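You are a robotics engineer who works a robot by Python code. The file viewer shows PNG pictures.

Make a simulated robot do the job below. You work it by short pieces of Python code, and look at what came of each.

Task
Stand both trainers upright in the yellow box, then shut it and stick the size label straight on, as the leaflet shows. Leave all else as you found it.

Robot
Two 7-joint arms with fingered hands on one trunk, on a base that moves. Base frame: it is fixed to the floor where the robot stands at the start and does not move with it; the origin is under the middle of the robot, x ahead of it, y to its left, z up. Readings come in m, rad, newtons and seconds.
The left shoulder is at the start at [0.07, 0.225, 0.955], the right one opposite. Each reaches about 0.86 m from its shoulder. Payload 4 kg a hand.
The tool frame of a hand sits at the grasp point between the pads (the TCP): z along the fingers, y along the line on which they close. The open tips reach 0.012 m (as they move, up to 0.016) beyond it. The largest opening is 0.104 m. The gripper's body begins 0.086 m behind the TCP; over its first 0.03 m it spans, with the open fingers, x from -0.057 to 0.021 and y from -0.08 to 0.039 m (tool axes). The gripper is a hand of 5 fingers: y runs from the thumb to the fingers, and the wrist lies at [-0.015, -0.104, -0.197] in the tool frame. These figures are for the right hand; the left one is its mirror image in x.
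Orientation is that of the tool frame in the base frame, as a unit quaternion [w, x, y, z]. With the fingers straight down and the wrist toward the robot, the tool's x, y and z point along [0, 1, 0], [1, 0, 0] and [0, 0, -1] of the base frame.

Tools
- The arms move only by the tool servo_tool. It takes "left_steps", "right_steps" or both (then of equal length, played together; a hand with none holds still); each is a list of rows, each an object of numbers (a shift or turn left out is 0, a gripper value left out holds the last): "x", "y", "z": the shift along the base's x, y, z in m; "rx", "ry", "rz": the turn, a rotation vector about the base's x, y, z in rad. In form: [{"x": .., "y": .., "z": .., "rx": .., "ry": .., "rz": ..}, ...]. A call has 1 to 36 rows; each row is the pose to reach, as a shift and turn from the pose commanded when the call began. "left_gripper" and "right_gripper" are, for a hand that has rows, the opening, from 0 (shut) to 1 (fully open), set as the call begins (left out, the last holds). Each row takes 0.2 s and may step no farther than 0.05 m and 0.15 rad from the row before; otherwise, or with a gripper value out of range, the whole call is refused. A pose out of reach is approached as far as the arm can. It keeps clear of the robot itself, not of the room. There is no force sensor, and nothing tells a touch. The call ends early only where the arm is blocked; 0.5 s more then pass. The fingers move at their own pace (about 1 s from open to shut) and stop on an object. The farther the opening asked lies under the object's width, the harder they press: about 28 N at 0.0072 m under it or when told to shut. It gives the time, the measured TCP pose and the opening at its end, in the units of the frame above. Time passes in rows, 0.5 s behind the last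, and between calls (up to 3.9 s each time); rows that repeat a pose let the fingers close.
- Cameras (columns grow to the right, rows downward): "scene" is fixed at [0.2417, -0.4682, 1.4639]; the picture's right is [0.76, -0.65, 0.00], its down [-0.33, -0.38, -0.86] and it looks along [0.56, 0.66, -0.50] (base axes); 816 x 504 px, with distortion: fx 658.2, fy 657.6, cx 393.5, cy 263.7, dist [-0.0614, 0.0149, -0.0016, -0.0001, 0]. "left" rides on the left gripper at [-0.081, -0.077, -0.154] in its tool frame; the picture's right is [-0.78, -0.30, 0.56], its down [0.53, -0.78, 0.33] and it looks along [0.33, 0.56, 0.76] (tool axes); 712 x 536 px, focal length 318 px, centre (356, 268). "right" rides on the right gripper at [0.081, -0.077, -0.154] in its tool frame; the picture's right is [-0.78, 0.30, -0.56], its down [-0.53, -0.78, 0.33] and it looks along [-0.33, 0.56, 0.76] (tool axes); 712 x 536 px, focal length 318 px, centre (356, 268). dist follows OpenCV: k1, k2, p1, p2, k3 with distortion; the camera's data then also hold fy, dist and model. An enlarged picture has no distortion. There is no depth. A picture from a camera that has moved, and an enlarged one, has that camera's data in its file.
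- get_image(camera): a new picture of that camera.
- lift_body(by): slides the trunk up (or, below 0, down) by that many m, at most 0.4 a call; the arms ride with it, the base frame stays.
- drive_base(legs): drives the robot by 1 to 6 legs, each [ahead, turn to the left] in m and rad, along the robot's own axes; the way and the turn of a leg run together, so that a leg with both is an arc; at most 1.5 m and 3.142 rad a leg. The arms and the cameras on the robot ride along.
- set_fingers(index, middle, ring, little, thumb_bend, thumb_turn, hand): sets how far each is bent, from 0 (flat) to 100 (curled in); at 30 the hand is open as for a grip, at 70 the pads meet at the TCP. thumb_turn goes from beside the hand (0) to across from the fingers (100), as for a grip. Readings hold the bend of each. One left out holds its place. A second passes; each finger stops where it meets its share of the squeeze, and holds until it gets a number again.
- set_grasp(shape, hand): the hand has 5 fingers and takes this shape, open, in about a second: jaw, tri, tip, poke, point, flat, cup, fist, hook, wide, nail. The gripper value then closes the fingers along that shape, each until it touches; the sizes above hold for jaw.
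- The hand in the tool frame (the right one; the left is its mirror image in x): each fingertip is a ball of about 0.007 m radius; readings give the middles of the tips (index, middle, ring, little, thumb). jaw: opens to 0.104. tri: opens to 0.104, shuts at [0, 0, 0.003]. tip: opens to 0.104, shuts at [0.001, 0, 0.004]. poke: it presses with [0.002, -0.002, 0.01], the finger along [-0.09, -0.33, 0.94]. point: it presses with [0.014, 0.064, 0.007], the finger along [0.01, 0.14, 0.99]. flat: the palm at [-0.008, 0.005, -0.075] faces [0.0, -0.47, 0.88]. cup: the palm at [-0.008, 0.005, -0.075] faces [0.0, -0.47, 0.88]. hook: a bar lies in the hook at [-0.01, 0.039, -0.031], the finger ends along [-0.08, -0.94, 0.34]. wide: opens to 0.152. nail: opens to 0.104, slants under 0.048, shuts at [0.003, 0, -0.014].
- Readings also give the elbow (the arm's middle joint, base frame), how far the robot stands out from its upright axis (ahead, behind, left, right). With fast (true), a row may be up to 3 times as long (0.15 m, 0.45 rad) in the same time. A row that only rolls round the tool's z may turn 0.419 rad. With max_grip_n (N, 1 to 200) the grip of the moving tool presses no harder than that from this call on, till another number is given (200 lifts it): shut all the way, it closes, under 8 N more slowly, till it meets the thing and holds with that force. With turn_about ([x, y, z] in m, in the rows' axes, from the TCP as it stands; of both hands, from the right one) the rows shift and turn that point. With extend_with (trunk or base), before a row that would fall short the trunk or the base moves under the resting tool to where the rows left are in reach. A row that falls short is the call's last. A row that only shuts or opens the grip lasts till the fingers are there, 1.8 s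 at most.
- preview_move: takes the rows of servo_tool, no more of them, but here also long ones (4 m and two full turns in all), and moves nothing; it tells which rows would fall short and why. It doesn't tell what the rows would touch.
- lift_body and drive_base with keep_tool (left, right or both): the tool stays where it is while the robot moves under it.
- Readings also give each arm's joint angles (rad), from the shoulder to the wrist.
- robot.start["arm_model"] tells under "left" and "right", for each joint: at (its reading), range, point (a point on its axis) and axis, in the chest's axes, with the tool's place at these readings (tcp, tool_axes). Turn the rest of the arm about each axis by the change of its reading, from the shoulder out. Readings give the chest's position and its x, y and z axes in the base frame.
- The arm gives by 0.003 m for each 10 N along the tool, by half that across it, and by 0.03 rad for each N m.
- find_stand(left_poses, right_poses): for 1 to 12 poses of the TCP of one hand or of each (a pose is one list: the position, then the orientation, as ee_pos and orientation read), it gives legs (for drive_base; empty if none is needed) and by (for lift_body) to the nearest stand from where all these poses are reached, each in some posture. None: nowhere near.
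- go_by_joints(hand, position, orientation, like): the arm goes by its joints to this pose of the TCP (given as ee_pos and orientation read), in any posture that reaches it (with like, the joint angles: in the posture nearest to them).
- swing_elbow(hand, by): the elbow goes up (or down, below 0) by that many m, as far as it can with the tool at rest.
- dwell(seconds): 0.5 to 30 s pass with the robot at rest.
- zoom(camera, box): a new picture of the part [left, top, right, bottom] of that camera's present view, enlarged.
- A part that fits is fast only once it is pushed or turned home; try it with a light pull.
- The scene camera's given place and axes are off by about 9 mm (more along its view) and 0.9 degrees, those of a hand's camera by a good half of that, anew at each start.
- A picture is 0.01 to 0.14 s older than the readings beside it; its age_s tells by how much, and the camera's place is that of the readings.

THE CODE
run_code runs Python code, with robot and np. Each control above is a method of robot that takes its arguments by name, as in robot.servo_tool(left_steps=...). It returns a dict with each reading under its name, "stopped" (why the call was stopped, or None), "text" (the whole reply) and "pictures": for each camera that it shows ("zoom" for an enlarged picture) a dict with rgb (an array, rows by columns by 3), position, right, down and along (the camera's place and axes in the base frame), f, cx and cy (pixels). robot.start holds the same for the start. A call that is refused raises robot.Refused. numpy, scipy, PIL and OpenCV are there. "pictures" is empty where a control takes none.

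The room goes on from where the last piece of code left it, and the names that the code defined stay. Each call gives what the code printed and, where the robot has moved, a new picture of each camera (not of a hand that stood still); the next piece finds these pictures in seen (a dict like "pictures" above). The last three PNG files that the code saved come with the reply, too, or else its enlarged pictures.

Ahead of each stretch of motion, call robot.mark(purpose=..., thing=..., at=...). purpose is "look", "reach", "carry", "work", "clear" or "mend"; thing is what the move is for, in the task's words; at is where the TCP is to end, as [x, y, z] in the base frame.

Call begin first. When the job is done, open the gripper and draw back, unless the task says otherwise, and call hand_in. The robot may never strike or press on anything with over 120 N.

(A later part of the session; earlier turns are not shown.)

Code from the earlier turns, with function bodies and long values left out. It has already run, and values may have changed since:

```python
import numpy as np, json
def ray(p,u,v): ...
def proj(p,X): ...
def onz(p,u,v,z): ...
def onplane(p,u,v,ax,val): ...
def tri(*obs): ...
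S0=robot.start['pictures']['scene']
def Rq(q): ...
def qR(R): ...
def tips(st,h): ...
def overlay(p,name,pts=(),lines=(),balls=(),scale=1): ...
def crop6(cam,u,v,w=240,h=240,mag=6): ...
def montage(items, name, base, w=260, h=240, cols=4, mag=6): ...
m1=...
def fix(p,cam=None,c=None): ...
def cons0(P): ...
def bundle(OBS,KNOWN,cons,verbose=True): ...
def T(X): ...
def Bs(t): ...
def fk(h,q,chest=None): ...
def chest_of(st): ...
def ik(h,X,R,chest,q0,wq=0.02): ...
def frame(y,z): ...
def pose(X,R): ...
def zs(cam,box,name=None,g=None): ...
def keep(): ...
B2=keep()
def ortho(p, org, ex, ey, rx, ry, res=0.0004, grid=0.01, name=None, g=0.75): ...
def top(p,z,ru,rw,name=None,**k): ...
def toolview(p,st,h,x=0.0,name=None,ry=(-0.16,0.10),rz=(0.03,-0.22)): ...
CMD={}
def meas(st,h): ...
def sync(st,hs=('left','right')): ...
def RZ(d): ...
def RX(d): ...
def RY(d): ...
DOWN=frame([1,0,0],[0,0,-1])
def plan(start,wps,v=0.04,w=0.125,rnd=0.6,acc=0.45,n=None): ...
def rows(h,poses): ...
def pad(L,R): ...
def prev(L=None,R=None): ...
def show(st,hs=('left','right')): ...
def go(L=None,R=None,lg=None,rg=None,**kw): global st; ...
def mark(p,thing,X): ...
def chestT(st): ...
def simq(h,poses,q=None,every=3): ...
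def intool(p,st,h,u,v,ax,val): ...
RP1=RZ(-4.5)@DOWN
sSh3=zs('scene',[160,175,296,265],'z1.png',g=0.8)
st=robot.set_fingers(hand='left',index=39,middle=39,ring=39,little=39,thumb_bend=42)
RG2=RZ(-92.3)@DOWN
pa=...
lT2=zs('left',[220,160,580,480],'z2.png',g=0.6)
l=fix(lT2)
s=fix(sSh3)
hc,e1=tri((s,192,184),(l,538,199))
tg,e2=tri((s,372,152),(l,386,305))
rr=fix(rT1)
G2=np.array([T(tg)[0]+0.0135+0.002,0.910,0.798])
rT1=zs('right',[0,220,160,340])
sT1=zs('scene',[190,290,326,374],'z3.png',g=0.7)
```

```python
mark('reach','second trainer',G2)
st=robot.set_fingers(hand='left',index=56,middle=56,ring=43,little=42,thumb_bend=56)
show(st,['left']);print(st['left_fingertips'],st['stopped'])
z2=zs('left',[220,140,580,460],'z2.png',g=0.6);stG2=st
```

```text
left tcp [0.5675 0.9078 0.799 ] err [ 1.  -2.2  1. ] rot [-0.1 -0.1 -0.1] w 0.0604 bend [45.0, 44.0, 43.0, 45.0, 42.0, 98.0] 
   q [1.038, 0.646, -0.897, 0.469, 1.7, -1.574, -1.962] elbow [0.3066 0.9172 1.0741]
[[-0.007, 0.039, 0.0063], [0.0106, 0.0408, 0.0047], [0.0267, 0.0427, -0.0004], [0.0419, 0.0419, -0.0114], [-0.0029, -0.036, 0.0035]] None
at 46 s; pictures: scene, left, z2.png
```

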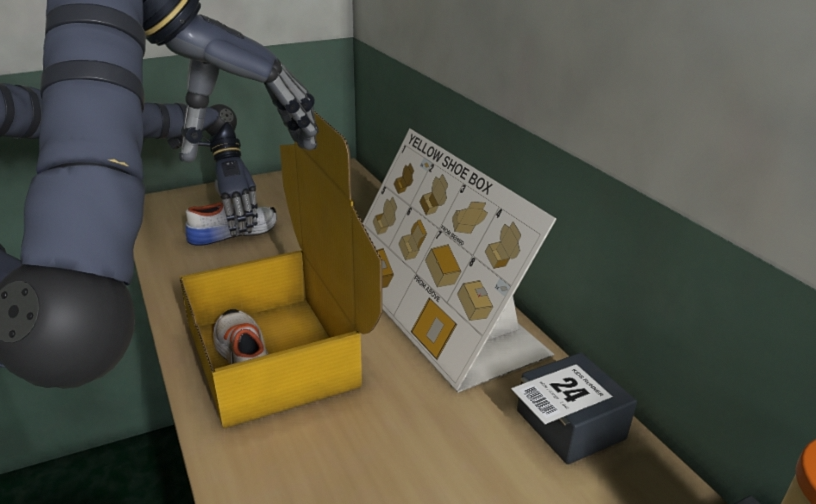

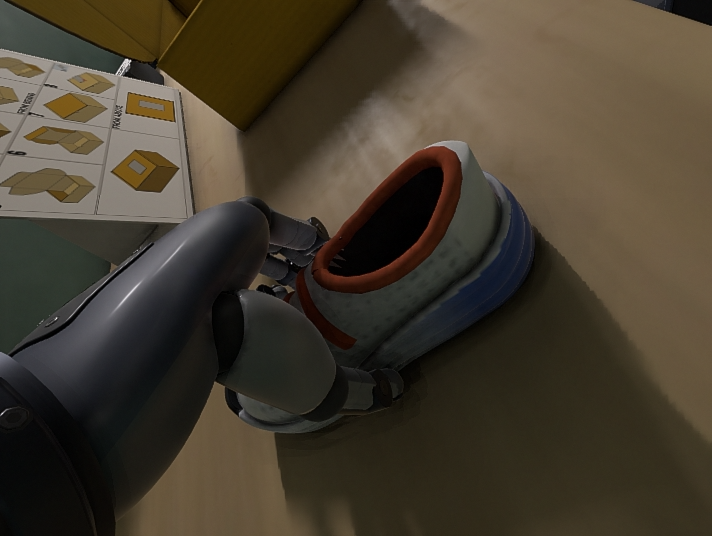

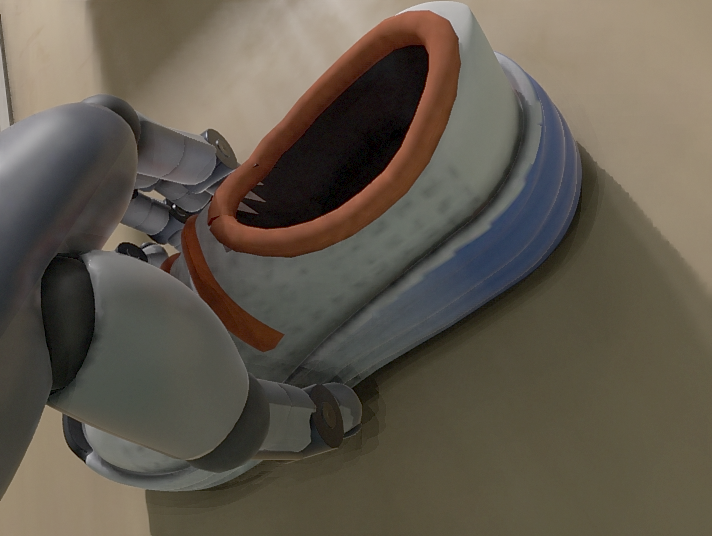

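```python
a=intool(z2,st,'left',213,217,2,-0.0563);b=intool(z2,st,'left',430,27,2,-0.0554)
sk=np.degrees(np.arctan2(a[1]-b[1],a[0]-b[0]));print(a,b,sk)
RP2=RZ(float(np.clip(sk,-7,3))*0.85)@DOWN
H2=np.array([0.556,0.453,0.922])
p=plan(CMD['left'],[(G2+[-0.008,-0.012,0.06],RZ(3)@RG2,0.028),([0.525,0.80,0.93],RZ(-48)@DOWN),([0.515,0.66,0.94],RZ(-15)@DOWN),([0.54,0.49,0.94],RP2),(H2,RP2)],v=0.04,w=0.135)
for X,R in p[::2]: print(X.round(3),'toe',(X+R@[0.105,0,0.01]).round(3),'heel',(X+R@[-0.098,0,0.018]).round(3),'knuckle',(X+R@[0.05,0.065,-0.04]).round(3))
print(len(p))
mark('carry','second trainer',[0.560,0.453,0.806])
go(L=p);print(st['left_fingertips'])
z2=zs('left',[220,140,580,460],'z2.png',g=0.6);z1=zs('scene',[170,170,400,400],'z1.png',g=0.8);z3=zs('right',[0,100,260,410],'z3.png',g=0.7)
```

```text
[-0.0207  0.0052 -0.0563] [-0.0876  0.0123 -0.0554] -6.012686787412893
[0.566 0.909 0.804] toe [0.671 0.905 0.794] heel [0.468 0.912 0.786] knuckle [0.613 0.842 0.844]
[0.56  0.899 0.846] toe [0.665 0.9   0.836] heel [0.462 0.898 0.828] knuckle [0.61  0.835 0.886]
[0.549 0.87  0.879] toe [0.651 0.893 0.869] heel [0.453 0.848 0.861] knuckle [0.612 0.817 0.919]
[0.537 0.834 0.905] toe [0.63  0.883 0.895] heel [0.45  0.789 0.887] knuckle [0.611 0.8   0.945]
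[0.526 0.794 0.928] toe [0.603 0.865 0.918] heel [0.454 0.728 0.91 ] knuckle [0.606 0.78  0.968]
[0.52  0.733 0.935] toe [0.576 0.822 0.925] heel [0.468 0.65  0.917] knuckle [0.602 0.741 0.975]
[0.517 0.669 0.939] toe [0.549 0.769 0.929] heel [0.487 0.575 0.921] knuckle [0.594 0.696 0.979]
[0.525 0.595 0.94 ] toe [0.545 0.698 0.93 ] heel [0.506 0.498 0.922] knuckle [0.598 0.631 0.98 ]
[0.536 0.518 0.939] toe [0.549 0.622 0.929] heel [0.525 0.421 0.921] knuckle [0.607 0.56  0.979]
[0.553 0.46  0.925] toe [0.562 0.565 0.915] heel [0.544 0.363 0.907] knuckle [0.622 0.504 0.965]
20
['time: 50.8', "left joints allow a turn about the tool's z of: [2.443, -1.745]"] stopped: None chest z 1.203
left tcp [0.5558 0.4536 0.9237] err [-0.2  0.6  1.7] rot [ 0.1  0.1 -0.2] w 0.0576 bend [45.0, 45.0, 43.0, 43.0, 56.0, 98.0] 
   q [1.047, 0.155, -1.19, 1.627, 0.457, -1.578, 1.101] elbow [0.3536 0.7583 1.0454]
[[-0.0067, 0.0384, 0.0069], [0.0113, 0.0391, 0.0046], [0.0267, 0.0427, -0.0004], [0.042, 0.0442, -0.013], [-0.0041, -0.0339, 0.0042]]
at 51 s; pictures: scene, left, z2.png, z1.png, z3.png
```

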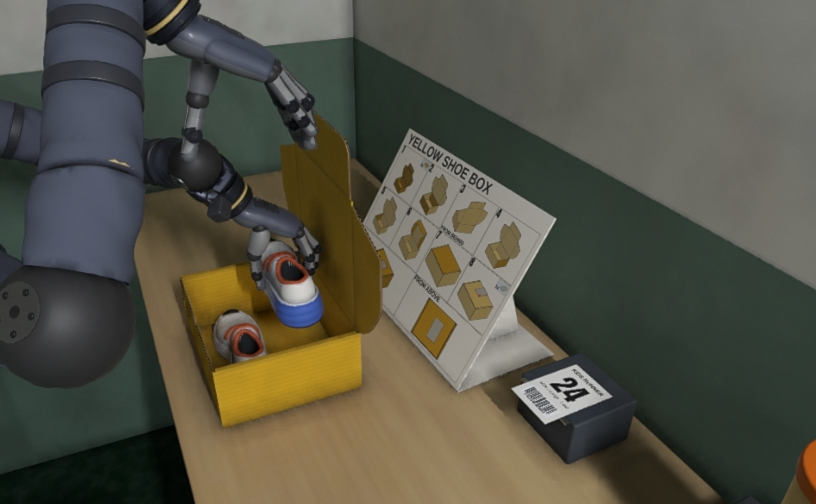

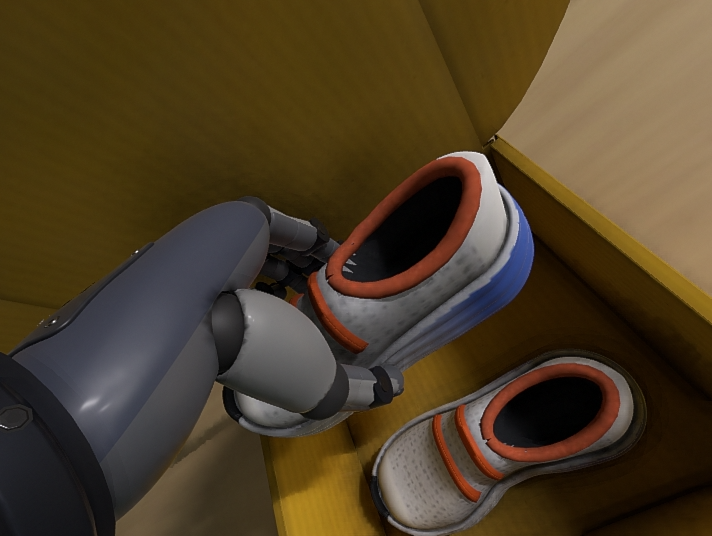

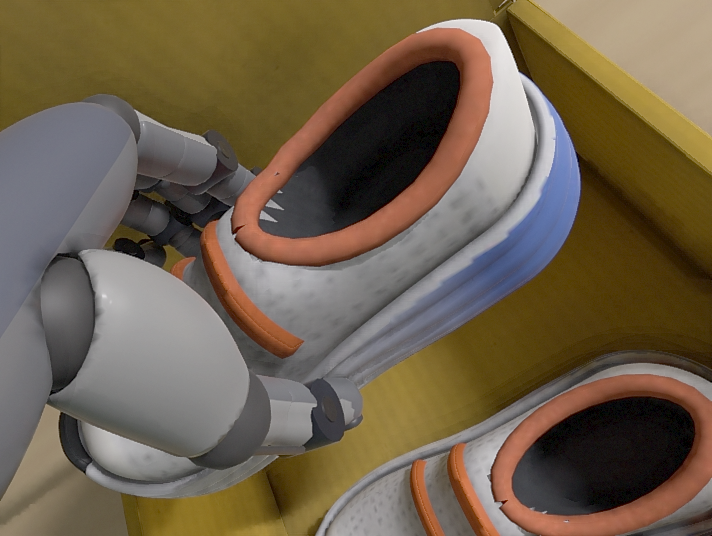

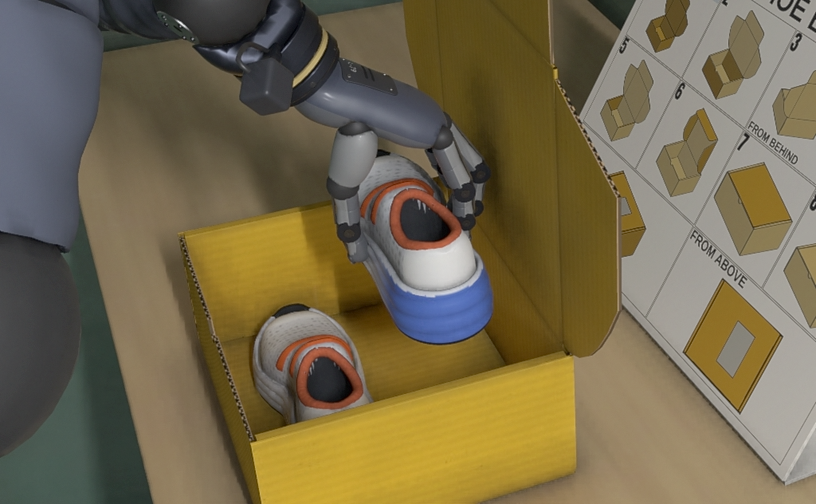

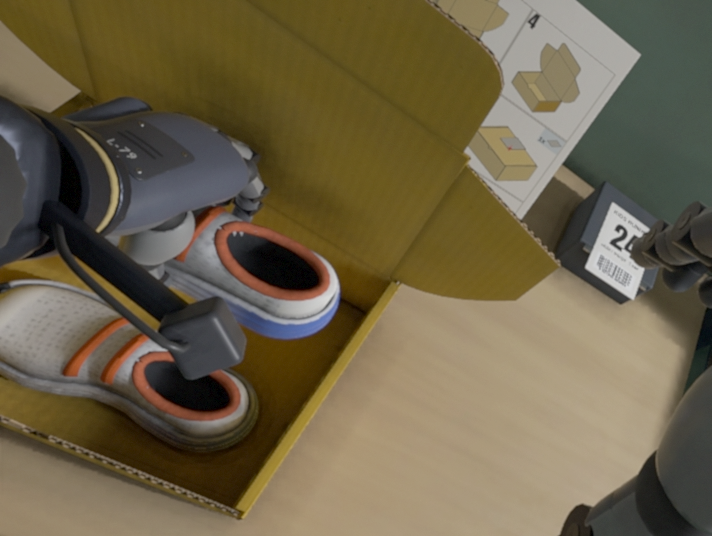

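```python
l=fix(z2);s=fix(z1);rr=fix(z3)
for n,o in {'tongue':((l,237,230),(s,415,195),(rr,223,234)),'heel collar':((l,466,45),(s,433,245),(rr,324,283)),'toe':((l,70,440),(s,381,153))}.items():
    X,e=tri(*o);print(n,T(X),e)
o,d=ray(s,490,172);o=T(o);d=T(d);print('knuckle',o+d*(0.458-o[1])/d[1])
o,d=ray(s,328,190);o=T(o);d=T(d);print('thumb mcp',o+d*(0.455-o[1])/d[1])
o,d=ray(s,347,252);o=T(o);d=T(d);print('thumb tip',o+d*(0.455-o[1])/d[1])
for uv in[(445,344),(410,336),(488,322)]:
    o,d=ray(s,*uv);o=T(o);d=T(d);print('heel bottom',o+d*((0.358 if uv[0]==445 else 0.372)-o[1])/d[1])
```

```text
tongue [0.5604 0.4332 0.9667] [0.0017, 0.0022, 0.003]
heel collar [0.5566 0.3633 0.9704] [0.0009, 0.0039, 0.0039]
toe [0.5726 0.5707 0.9246] [0.0035, 0.0035]
knuckle [0.6258 0.458  0.957 ]
thumb mcp [0.5079 0.455  0.9722]
thumb tip [0.5157 0.455  0.9194]
heel bottom [0.5543 0.358  0.8922]
heel bottom [0.5344 0.372  0.8956]
heel bottom [0.5899 0.372  0.8906]
at 51 s; pictures: none, as the robot has not moved
```

```python
PL2=np.array([0.556,0.456,0.812])
mark('carry','second trainer',PL2)
go(L=plan(CMD['left'],[(PL2+[0,0,0.02],RP2,0.035),(PL2,RP2,0.014)]))
print(st['left_fingertips'])
z2=zs('left',[220,140,580,460],'z2.png',g=0.6);z1=zs('scene',[170,220,380,400],'z1.png',g=0.8);z3=zs('right',[0,100,260,410],'z3.png',g=0.7)
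```

```text
['time: 52.5', "left joints allow a turn about the tool's z of: [2.094, -1.222]"] stopped: None chest z 1.2045
left tcp [0.5551 0.4555 0.8126] err [-0.9 -0.5  0.6] rot [-0.2 -0.  -0.4] w 0.0552 bend [46.0, 45.0, 43.0, 43.0, 56.0, 98.0] 
   q [0.906, 0.171, -1.306, 1.489, 0.323, -1.34, 1.157] elbow [0.3249 0.7666 1.0055]
[[-0.0057, 0.0366, 0.0057], [0.0109, 0.0392, 0.0035], [0.0267, 0.0427, -0.0004], [0.042, 0.0442, -0.013], [-0.0041, -0.0329, 0.0048]]
at 53 s; pictures: scene, left, z2.png, z1.png, z3.png
```

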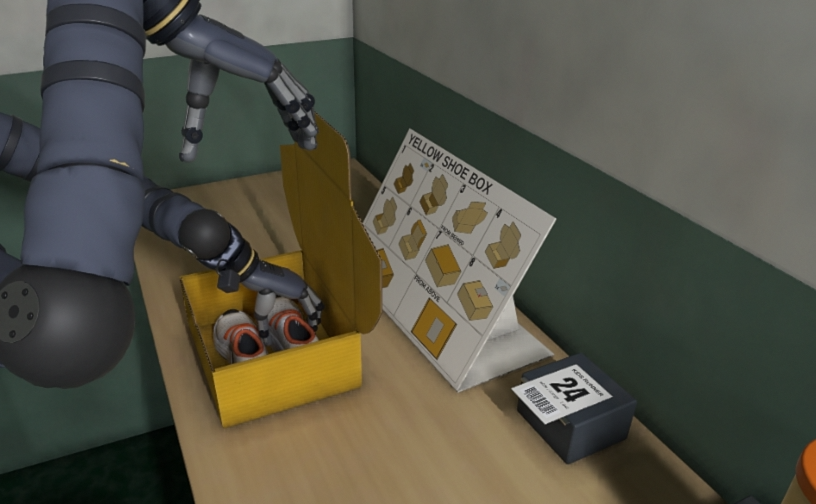

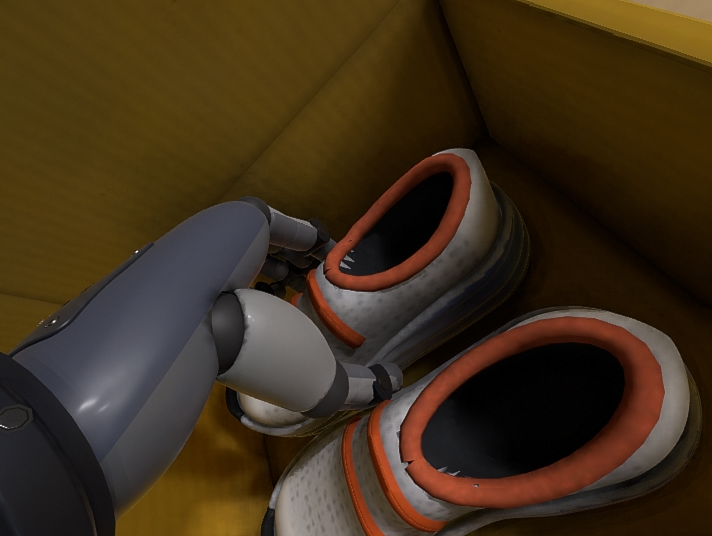

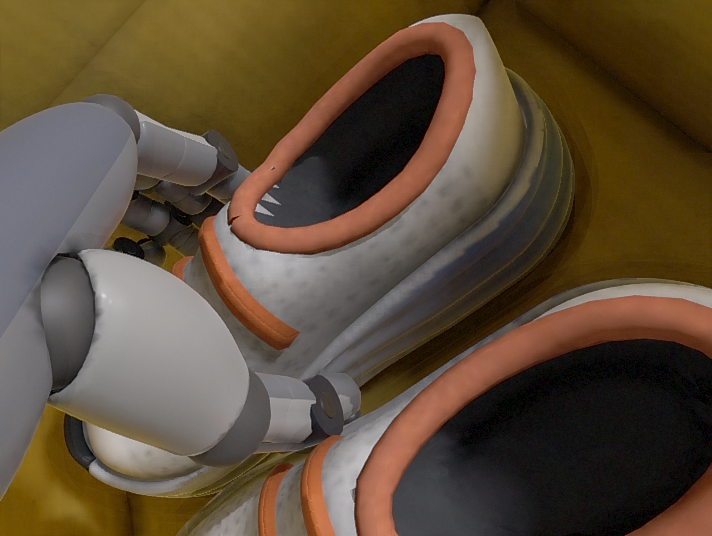

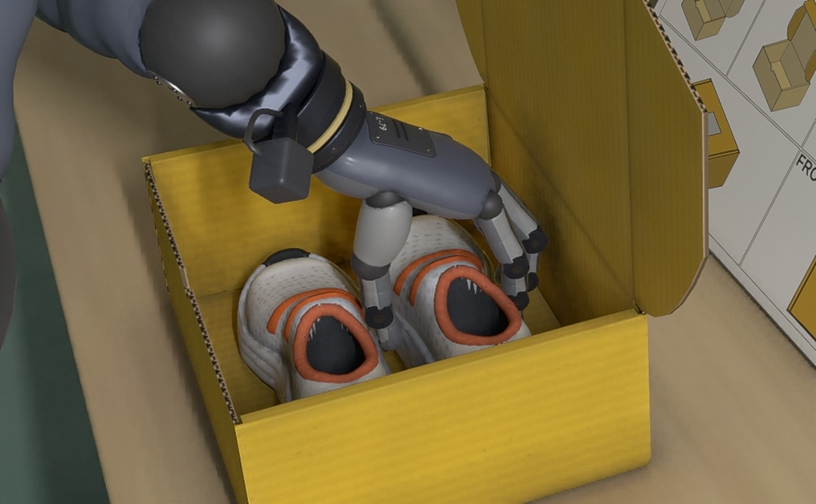

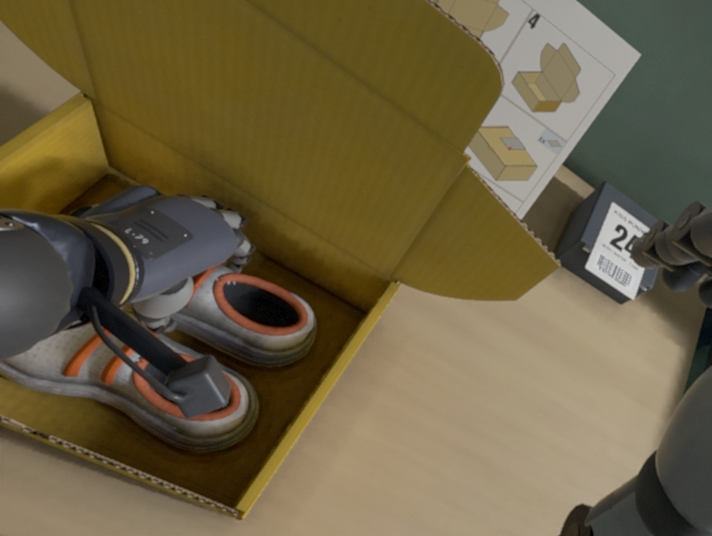

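```python
mark('clear','second trainer',PL2)
st=robot.set_fingers(hand='left',index=42,middle=42,ring=42,little=42,thumb_bend=47)
show(st,['left']);print(st['left_fingertips'])
z2=zs('left',[220,140,580,460],'z2.png',g=0.6);z1=zs('scene',[170,220,380,400],'z1.png',g=0.8)
```

```text
left tcp [0.555  0.4554 0.8124] err [-1.  -0.6  0.4] rot [-0.2 -0.  -0.4] w 0.0685 bend [43.0, 43.0, 42.0, 43.0, 44.0, 97.0] 
   q [0.906, 0.169, -1.306, 1.489, 0.323, -1.34, 1.157] elbow [0.3249 0.7666 1.0055]
[[-0.0077, 0.0411, 0.0051], [0.0114, 0.0422, 0.004], [0.0267, 0.0427, -0.0004], [0.042, 0.0442, -0.013], [-0.0035, -0.0425, 0.0033]]
at 54 s; pictures: scene, left, z2.png, z1.png
```

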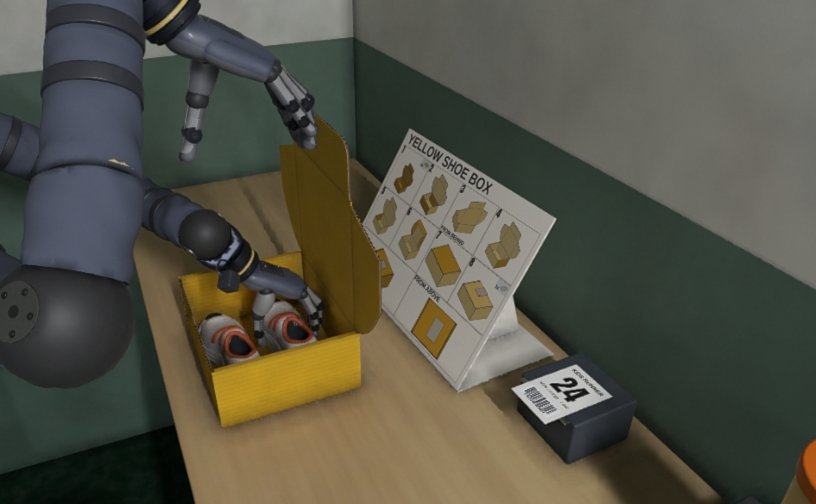

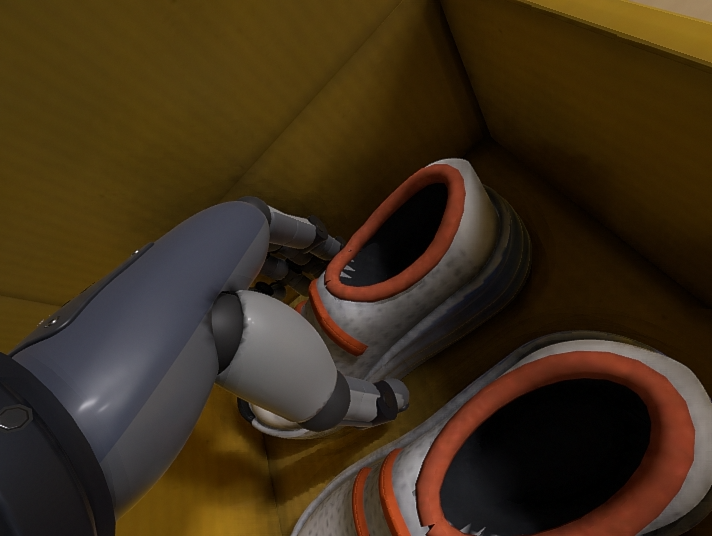

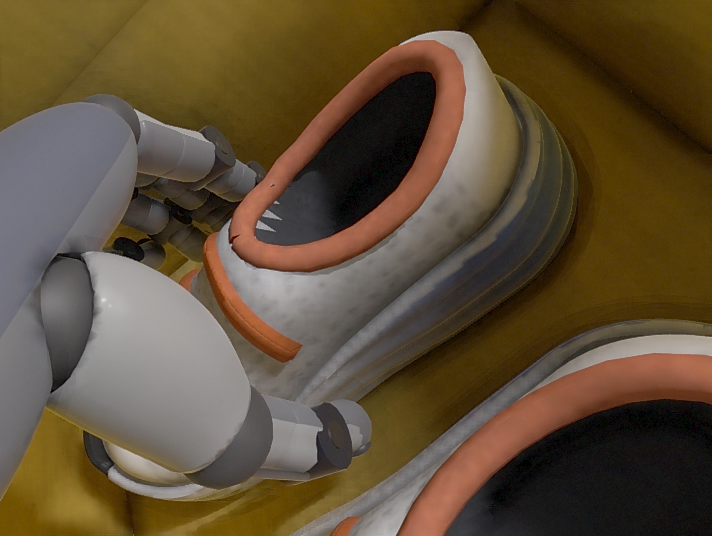

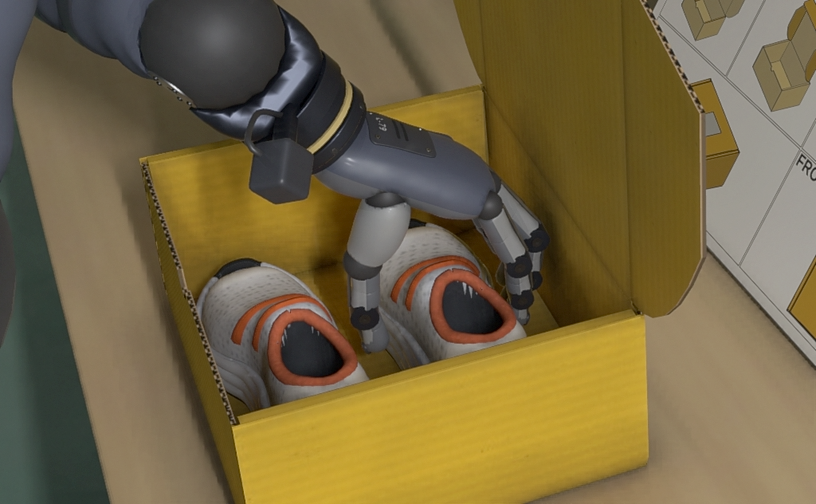

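```python
sT=zs('scene',[180,280,336,400],'z3.png',g=0.7)
rT=zs('right',[0,190,200,410])
top(rT,0.811,(0.40,0.64),(0.31,0.60),'z1.png',g=0.6)
top(sT,0.811,(0.40,0.64),(0.31,0.60),'z2.png',g=0.6)
```

```text
at 54 s; pictures: z3.png, z1.png, z2.png
```

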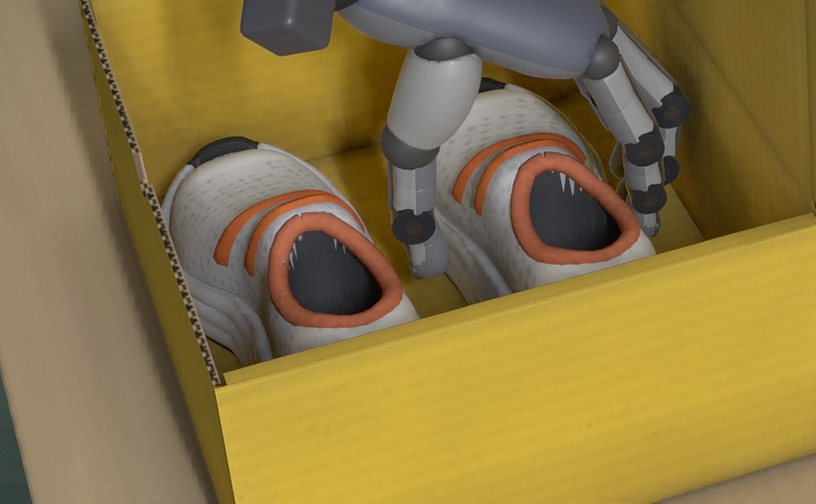

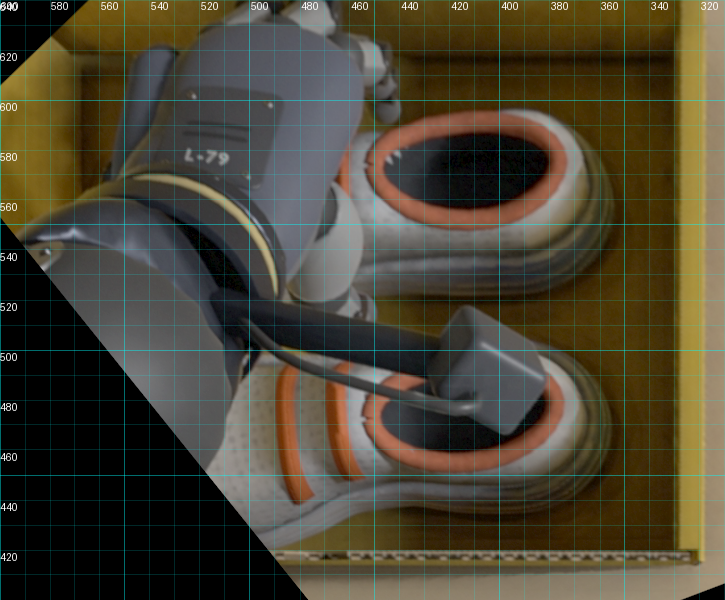

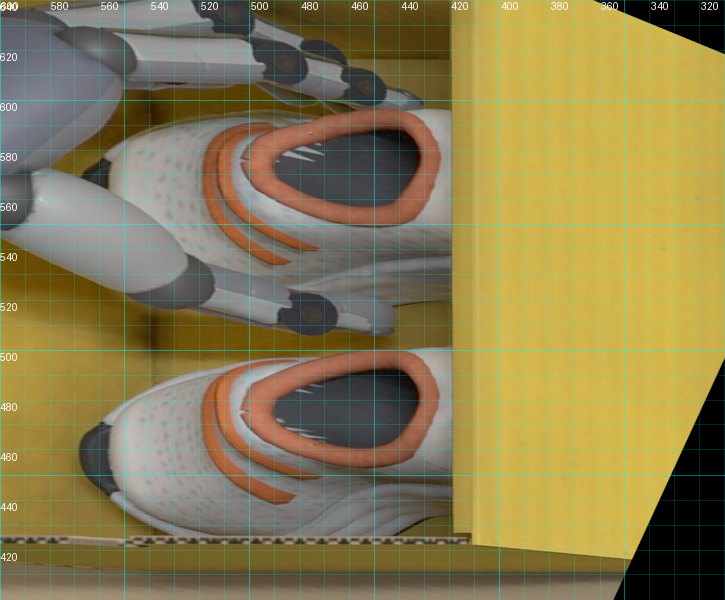

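```python
Bn={'scene':S0,'left':None,'right':B2['right']}
m6=montage([('scene',212,372),('scene',359,333),('scene',179,277),('scene',222,427),
            ('right',138,399),('right',230,263),('right',48,153),('right',271,193)],'z1.png',Bn)
mark('mend','first trainer',[0.4825,0.460,0.895])
go(L=plan(CMD['left'],[([0.553,0.456,0.885],RP2,0.03),([0.4835,0.460,0.895],DOWN)]))
st=robot.set_fingers(hand='left',index=3,middle=3,ring=3,little=3,thumb_bend=35)
show(st,['left']);print(st['left_fingertips'])
z2=zs('scene',[170,220,380,400],'z2.png',g=0.8)
```

```text
['time: 55.6', "left joints allow a turn about the tool's z of: [4.014, -1.745]"] stopped: None chest z 1.202
left tcp [0.4849 0.4584 0.8956] err [ 1.4 -1.6  0.6] rot [-0.2  0.1 -0.2] w 0.0699 bend [42.0, 42.0, 42.0, 43.0, 45.0, 97.0] 
   q [0.93, 0.185, -1.258, 1.85, 0.339, -1.74, 1.299] elbow [0.3304 0.7681 1.0121]
left tcp [0.4851 0.4584 0.8956] err [ 1.6 -1.6  0.6] rot [-0.2  0.1 -0.4] w 0.1095 bend [24.0, 21.0, 21.0, 35.0, 34.0, 98.0] 
   q [0.932, 0.185, -1.258, 1.848, 0.34, -1.738, 1.295] elbow [0.3304 0.7681 1.0121]
[[-0.0091, 0.0695, -0.0044], [0.0114, 0.0748, -0.001], [0.031, 0.0732, -0.0075], [0.0444, 0.0524, -0.0163], [0.0013, -0.0539, 0.0024]]
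at 57 s; pictures: scene, left, z1.png, z2.png
```

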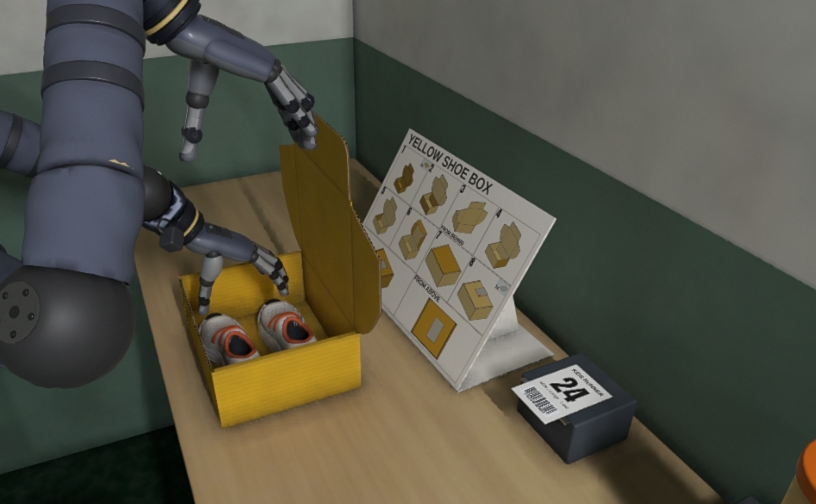

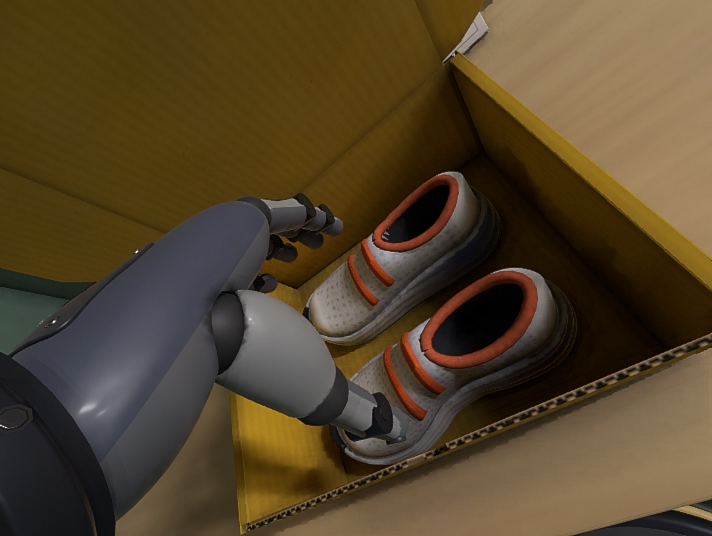

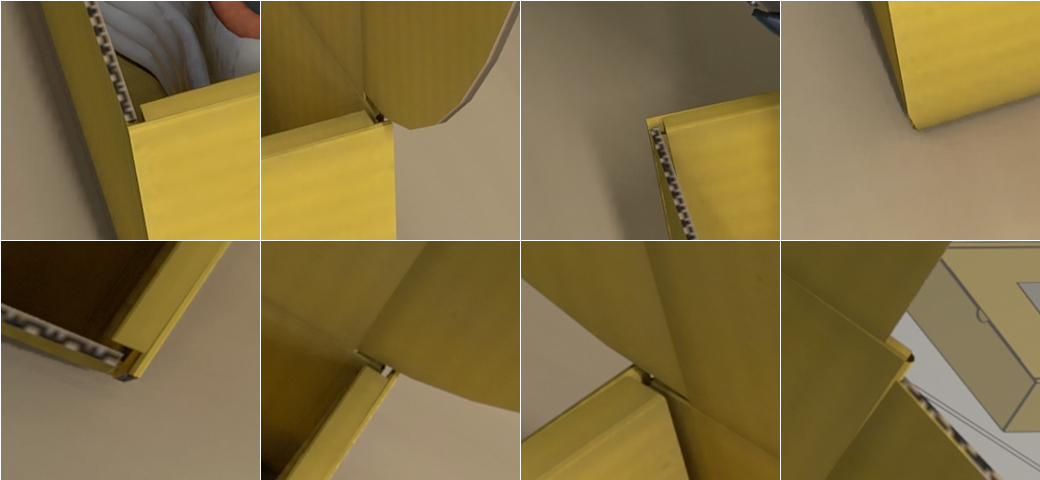

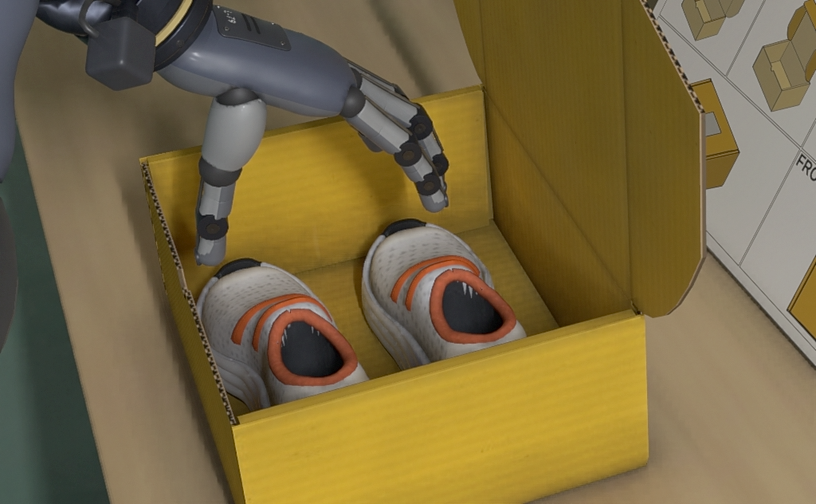

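```python
for n,(p,u,v) in {'FRt':(m6[0],131,125),'BRt':(m6[1],392,123),'FLt':(m6[2],646,119)}.items(): print(n,T(onz(fix(p),u,v,0.886)))
for n,(p,u,v) in {'FRt0':(m1[0],130,124),'BRt0':(m1[2],651,121),'FLt0':(m1[8],125,597)}.items(): print(n,T(onz(fix(p),u,v,0.886)))
st=robot.dwell(seconds=1.0);show(st,['left']);print(st['left_fingertips'],st['time'])
```

```text
FRt [0.4143 0.319  0.886 ]
BRt [0.6296 0.318  0.886 ]
FLt [0.4142 0.5868 0.886 ]
FRt0 [0.4155 0.3188 0.886 ]
BRt0 [0.6309 0.318  0.886 ]
FLt0 [0.4157 0.5872 0.886 ]
left tcp [0.4851 0.4585 0.8955] err [ 1.6 -1.5  0.5] rot [-0.2  0.1 -0.4] w 0.1341 bend [5.0, 10.0, 6.0, 27.0, 33.0, 100.0] 
   q [0.932, 0.185, -1.258, 1.848, 0.34, -1.738, 1.295] elbow [0.3304 0.7681 1.0121]
[[-0.0115, 0.0913, -0.0188], [0.0112, 0.0933, -0.0098], [0.0318, 0.0903, -0.0182], [0.0463, 0.06, -0.0218], [0.0007, -0.0562, 0.0011]] 57.9
at 58 s; pictures: scene, left
```

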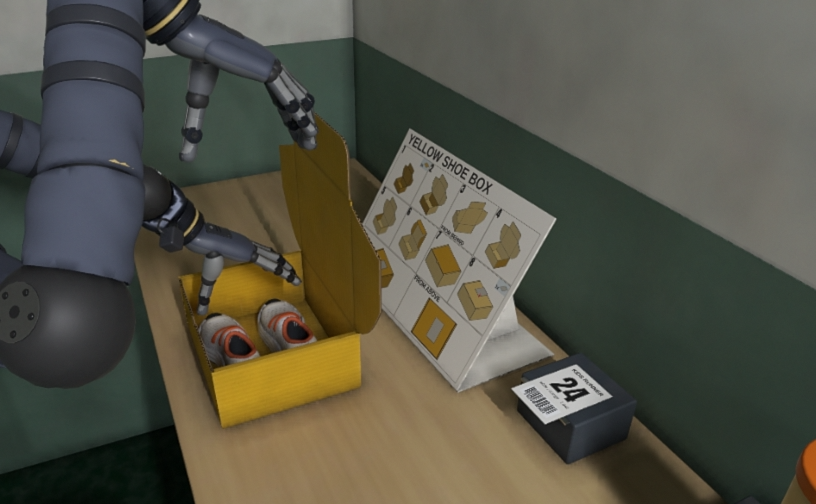

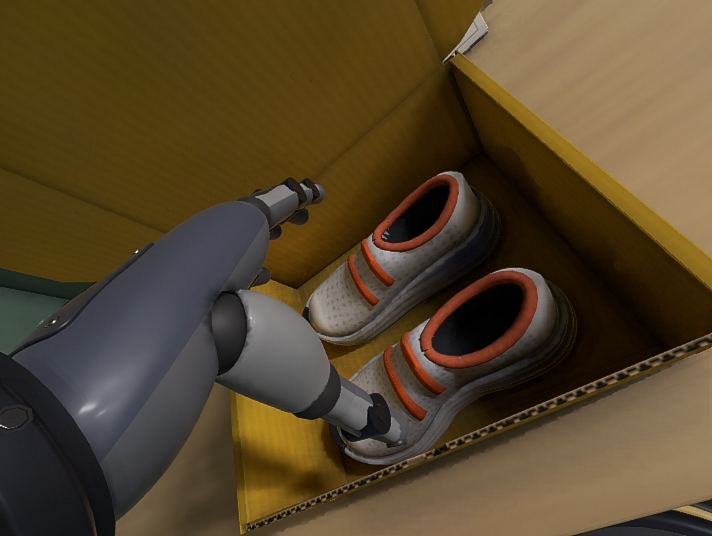

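```python
Rn=RY(-5)@DOWN
mark('mend','first trainer',[0.501,0.461,0.824])
p=plan(CMD['left'],[([0.4845,0.461,0.87],Rn,0.02),([0.4845,0.461,0.824],Rn,0.015)])
p+=plan(p[-1],[([0.500,0.461,0.824],Rn,0.004)])
go(L=p);print(st['left_fingertips'])
sT=zs('scene',[180,280,336,400],'z3.png',g=0.7)
top(sT,0.811,(0.40,0.64),(0.31,0.60),'z2.png',g=0.6)
```

```text
['time: 61.0', "left joints allow a turn about the tool's z of: [4.014, -0.873]"] stopped: None chest z 1.2033
left tcp [0.5011 0.4603 0.8238] err [ 1.1 -0.7 -0.2] rot [-0.1  0.   0. ] w 0.1441 bend [3.0, 3.0, 3.0, 22.0, 26.0, 100.0] 
   q [0.845, 0.209, -1.374, 1.73, 0.152, -1.538, 1.363] elbow [0.3097 0.7772 0.9907]
[[-0.0109, 0.0931, -0.0203], [0.011, 0.1031, -0.015], [0.0317, 0.0942, -0.0208], [0.0482, 0.0618, -0.0218], [0.0033, -0.0642, -0.0013]]
at 61 s; pictures: scene, left, z3.png, z2.png
```

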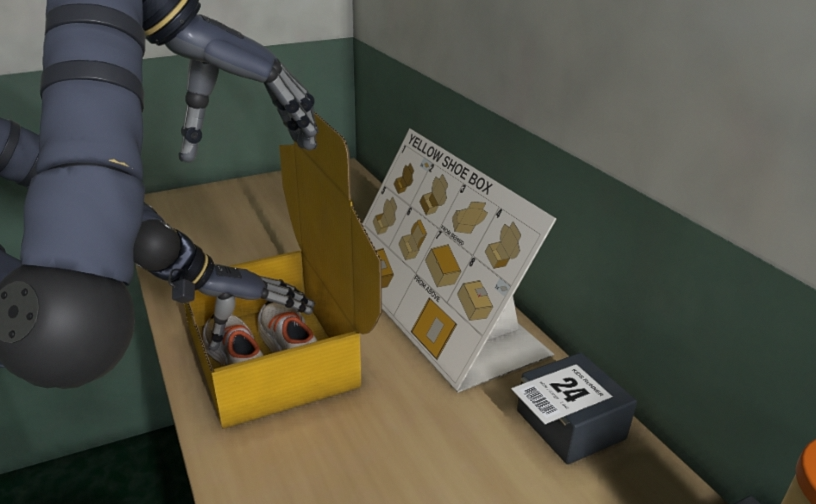

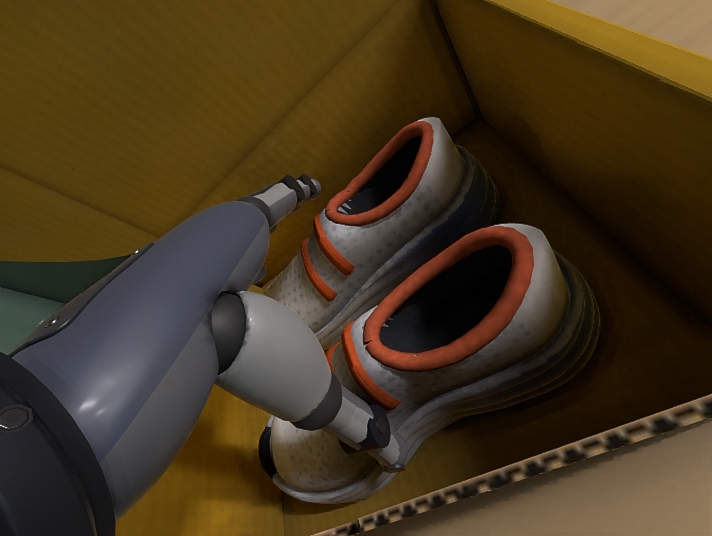

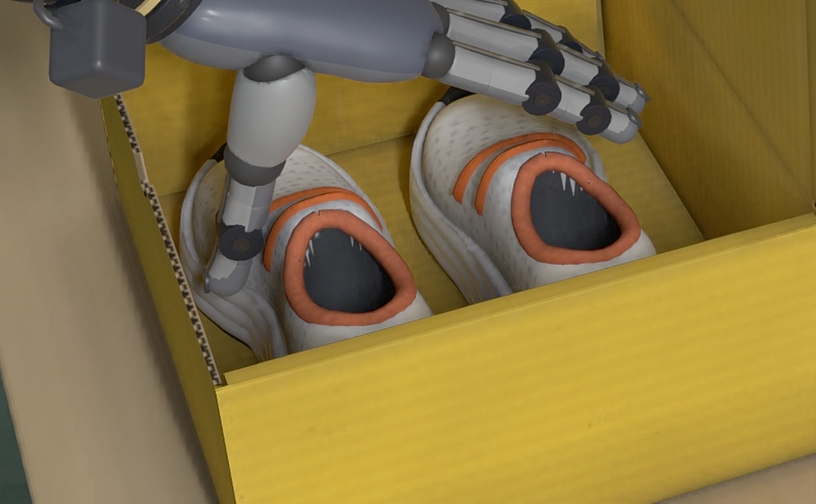

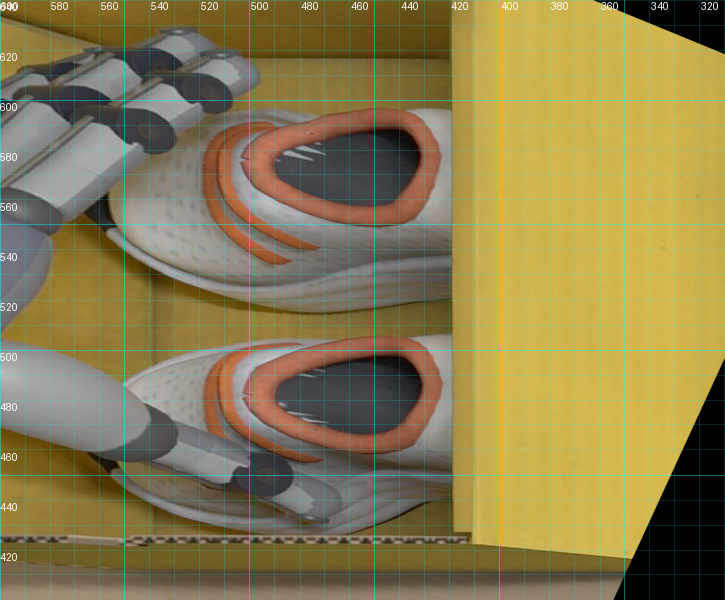

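```python
mark('mend','first trainer',[0.510,0.463,0.824])
go(L=plan(CMD['left'],[([0.510,0.463,0.824],Rn,0.004)]));print(st['left_fingertips'])
sT=zs('scene',[180,280,336,400],'z3.png',g=0.7)
top(sT,0.811,(0.40,0.64),(0.31,0.60),'z2.png',g=0.6)
```

```text
['time: 62.3', "left joints allow a turn about the tool's z of: [3.84, -0.873]"] stopped: None chest z 1.2033
left tcp [0.5102 0.4621 0.8263] err [ 0.2 -0.9  2.3] rot [-0.1  0.   0. ] w 0.143 bend [3.0, 3.0, 3.0, 21.0, 28.0, 100.0] 
   q [0.852, 0.211, -1.363, 1.71, 0.161, -1.52, 1.349] elbow [0.3119 0.7787 0.9909]
[[-0.0109, 0.0931, -0.0203], [0.011, 0.1031, -0.015], [0.0317, 0.0942, -0.0208], [0.0478, 0.0614, -0.0225], [0.0051, -0.0627, 0.0001]]
at 62 s; pictures: scene, left, z3.png, z2.png
```

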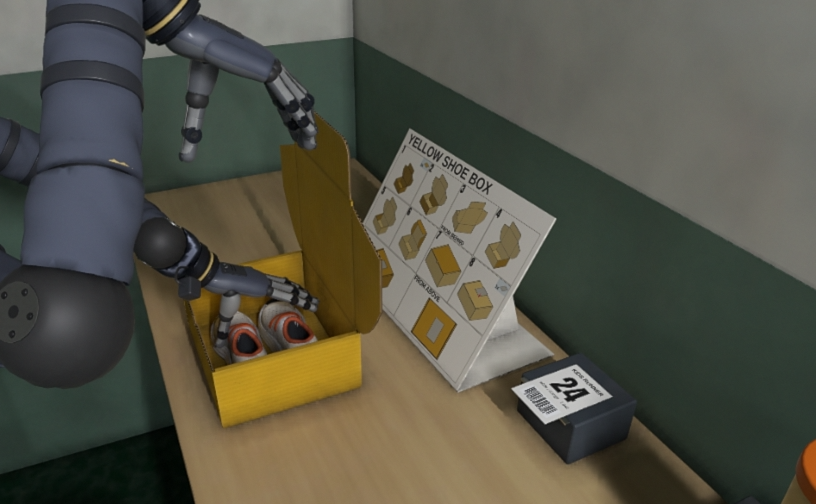

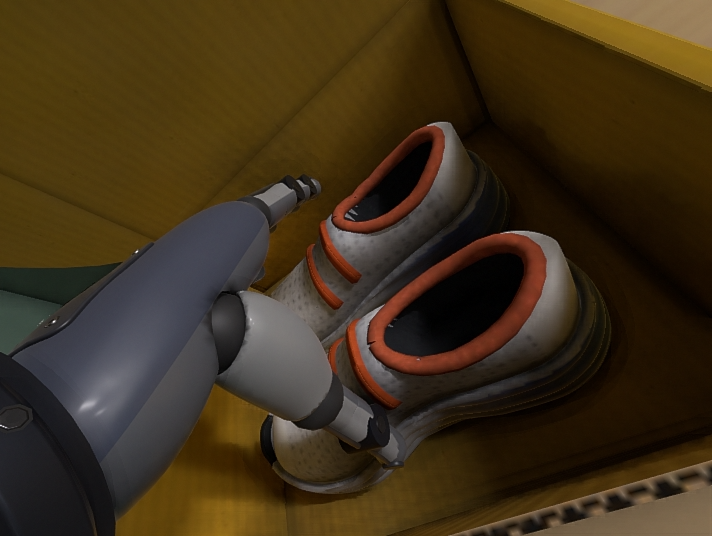

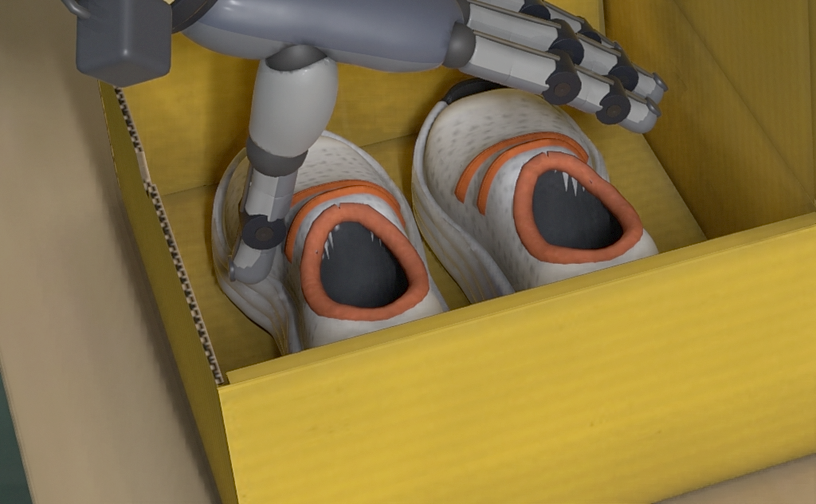

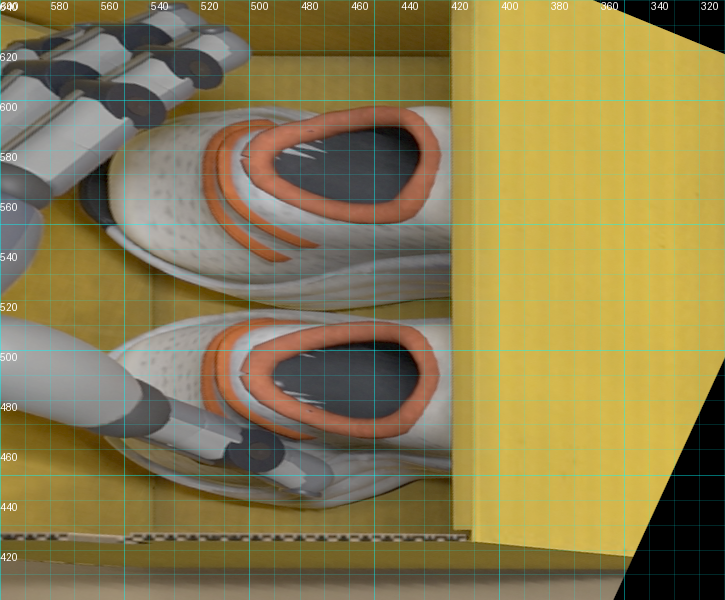

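```python
mark('clear','trainers',[0.497,0.47,0.915])
go(L=plan(CMD['left'],[([0.500,0.463,0.835],Rn,0.012),([0.497,0.47,0.915],Rn,0.035)]))
print(st['left_fingertips'])
UH,ZH,W0=0.6287,0.889,0.4528
RL=RX(-90)@DOWN;RR=RX(90)@DOWN
pL=plan(CMD['left'],[([0.515,0.56,0.975],RX(-30)@DOWN),([0.56,0.705,1.03],RX(-80)@DOWN),([0.592,0.705,1.03],RL,0.03),([0.592,0.641,1.03],RL,0.025)])
RT0=RY(-10)@DOWN
pR=plan(CMD['right'],[([0.60,0.40,1.225],RT0),([UH-0.008,0.42,1.205],RT0,0.025),([UH,0.42,1.159],RT0,0.02)])
pR=[CMD['right']]*(len(pL)-len(pR))+pR
prev(L=pL,R=pR);simq('left',pL);simq('right',pR)
```

```text
['time: 64.0', "left joints allow a turn about the tool's z of: [4.189, -1.571]"] stopped: None chest z 1.2033
left tcp [0.497  0.4685 0.9161] err [-0.  -1.5  1.1] rot [-0.1  0.   0. ] w 0.1409 bend [3.0, 3.0, 3.0, 14.0, 28.0, 100.0] 
   q [0.965, 0.222, -1.278, 1.899, 0.291, -1.738, 1.316] elbow [0.3348 0.7832 1.0244]
[[-0.0109, 0.0931, -0.0203], [0.011, 0.1031, -0.015], [0.0317, 0.0942, -0.0208], [0.0499, 0.0695, -0.0274], [0.0067, -0.0611, -0.001]]
18 rows: every row is in reach
left fingertips at the last pose, as now bent (base frame): [[0.835, 0.457, 1.042], [0.843, 0.449, 1.02], [0.836, 0.457, 0.999], [0.814, 0.471, 0.981], [0.681, 0.478, 1.025]]
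right fingertips at the last pose, as now bent (base frame): [[0.774, 0.23, 1.166], [0.77, 0.214, 1.165], [0.765, 0.197, 1.169], [0.756, 0.184, 1.187], [0.661, 0.255, 1.146]]
0 [0.4979 0.4745 0.918 ] [ 0.96  0.25 -1.26  1.91  0.31 -1.71  1.31] 0.0 0.0 elb [0.332 0.79  1.022] wr [0.378 0.494 1.105]
3 [0.5087 0.5284 0.954 ] [ 0.87  0.52 -1.01  2.07  0.54 -1.44  1.3 ] 0.0 0.0 elb [0.292 0.878 1.021] wr [0.398 0.608 1.132]
6 [0.5241 0.5893 0.9861] [ 0.7   0.79 -0.75  2.06  0.9  -1.03  1.19] 0.0 0.0 elb [0.228 0.952 1.028] wr [0.42  0.728 1.127]
9 [0.5428 0.6496 1.009 ] [ 0.5   0.92 -0.53  1.9   1.45 -0.69  0.82] 0.0 0.0 elb [0.176 0.983 1.029] wr [0.438 0.829 1.092]
12 [0.5675 0.7019 1.0289] [ 0.35  0.76 -0.24  1.64  1.96 -0.78  0.38] 0.0 0.0 elb [0.163 0.95  0.983] wr [0.463 0.899 1.043]
15 [0.592 0.662 1.03 ] [ 0.4   0.6  -0.27  1.56  1.99 -0.75  0.35] 0.0 0.0 elb [0.186 0.91  0.958] wr [0.488 0.859 1.015]
17 [0.592 0.641 1.03 ] [ 0.41  0.58 -0.31  1.58  1.95 -0.7   0.38] 0.0 0.0 elb [0.19  0.904 0.956] wr [0.488 0.838 1.015]
0 [0.4815 0.2471 1.2262] [ 1.49  0.88 -0.66  1.99  1.26 -2.01  0.84] 0.0 0.0 elb [0.292 0.032 1.201] wr [0.377 0.231 1.424]
3 [0.4815 0.2471 1.2262] [ 1.49  0.88 -0.66  1.99  1.26 -2.01  0.84] 0.0 0.0 elb [0.292 0.032 1.201] wr [0.377 0.231 1.424]
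6 [0.4815 0.2471 1.2262] [ 1.49  0.88 -0.66  1.99  1.26 -2.01  0.84] 0.0 0.0 elb [0.292 0.032 1.201] wr [0.377 0.231 1.424]
9 [0.5264 0.3051 1.2257] [ 1.52  0.71 -0.77  1.91  1.1  -1.95  0.89] 0.0 0.0 elb [0.331 0.074 1.206] wr [0.409 0.289 1.416]
12 [0.5965 0.3944 1.222 ] [ 1.57  0.46 -0.93  1.71  0.87 -1.82  0.92] 0.0 0.0 elb [0.372 0.146 1.214] wr [0.461 0.379 1.4  ]
15 [0.6257 0.42   1.1761] [ 1.5   0.41 -1.    1.65  0.77 -1.71  0.95] 0.0 0.0 elb [0.379 0.163 1.192] wr [0.489 0.405 1.352]
17 [0.6287 0.42   1.159 ] [ 1.47  0.42 -1.01  1.66  0.75 -1.69  0.95] 0.0 0.0 elb [0.377 0.16  1.182] wr [0.492 0.405 1.335]
at 64 s; pictures: scene, left
```

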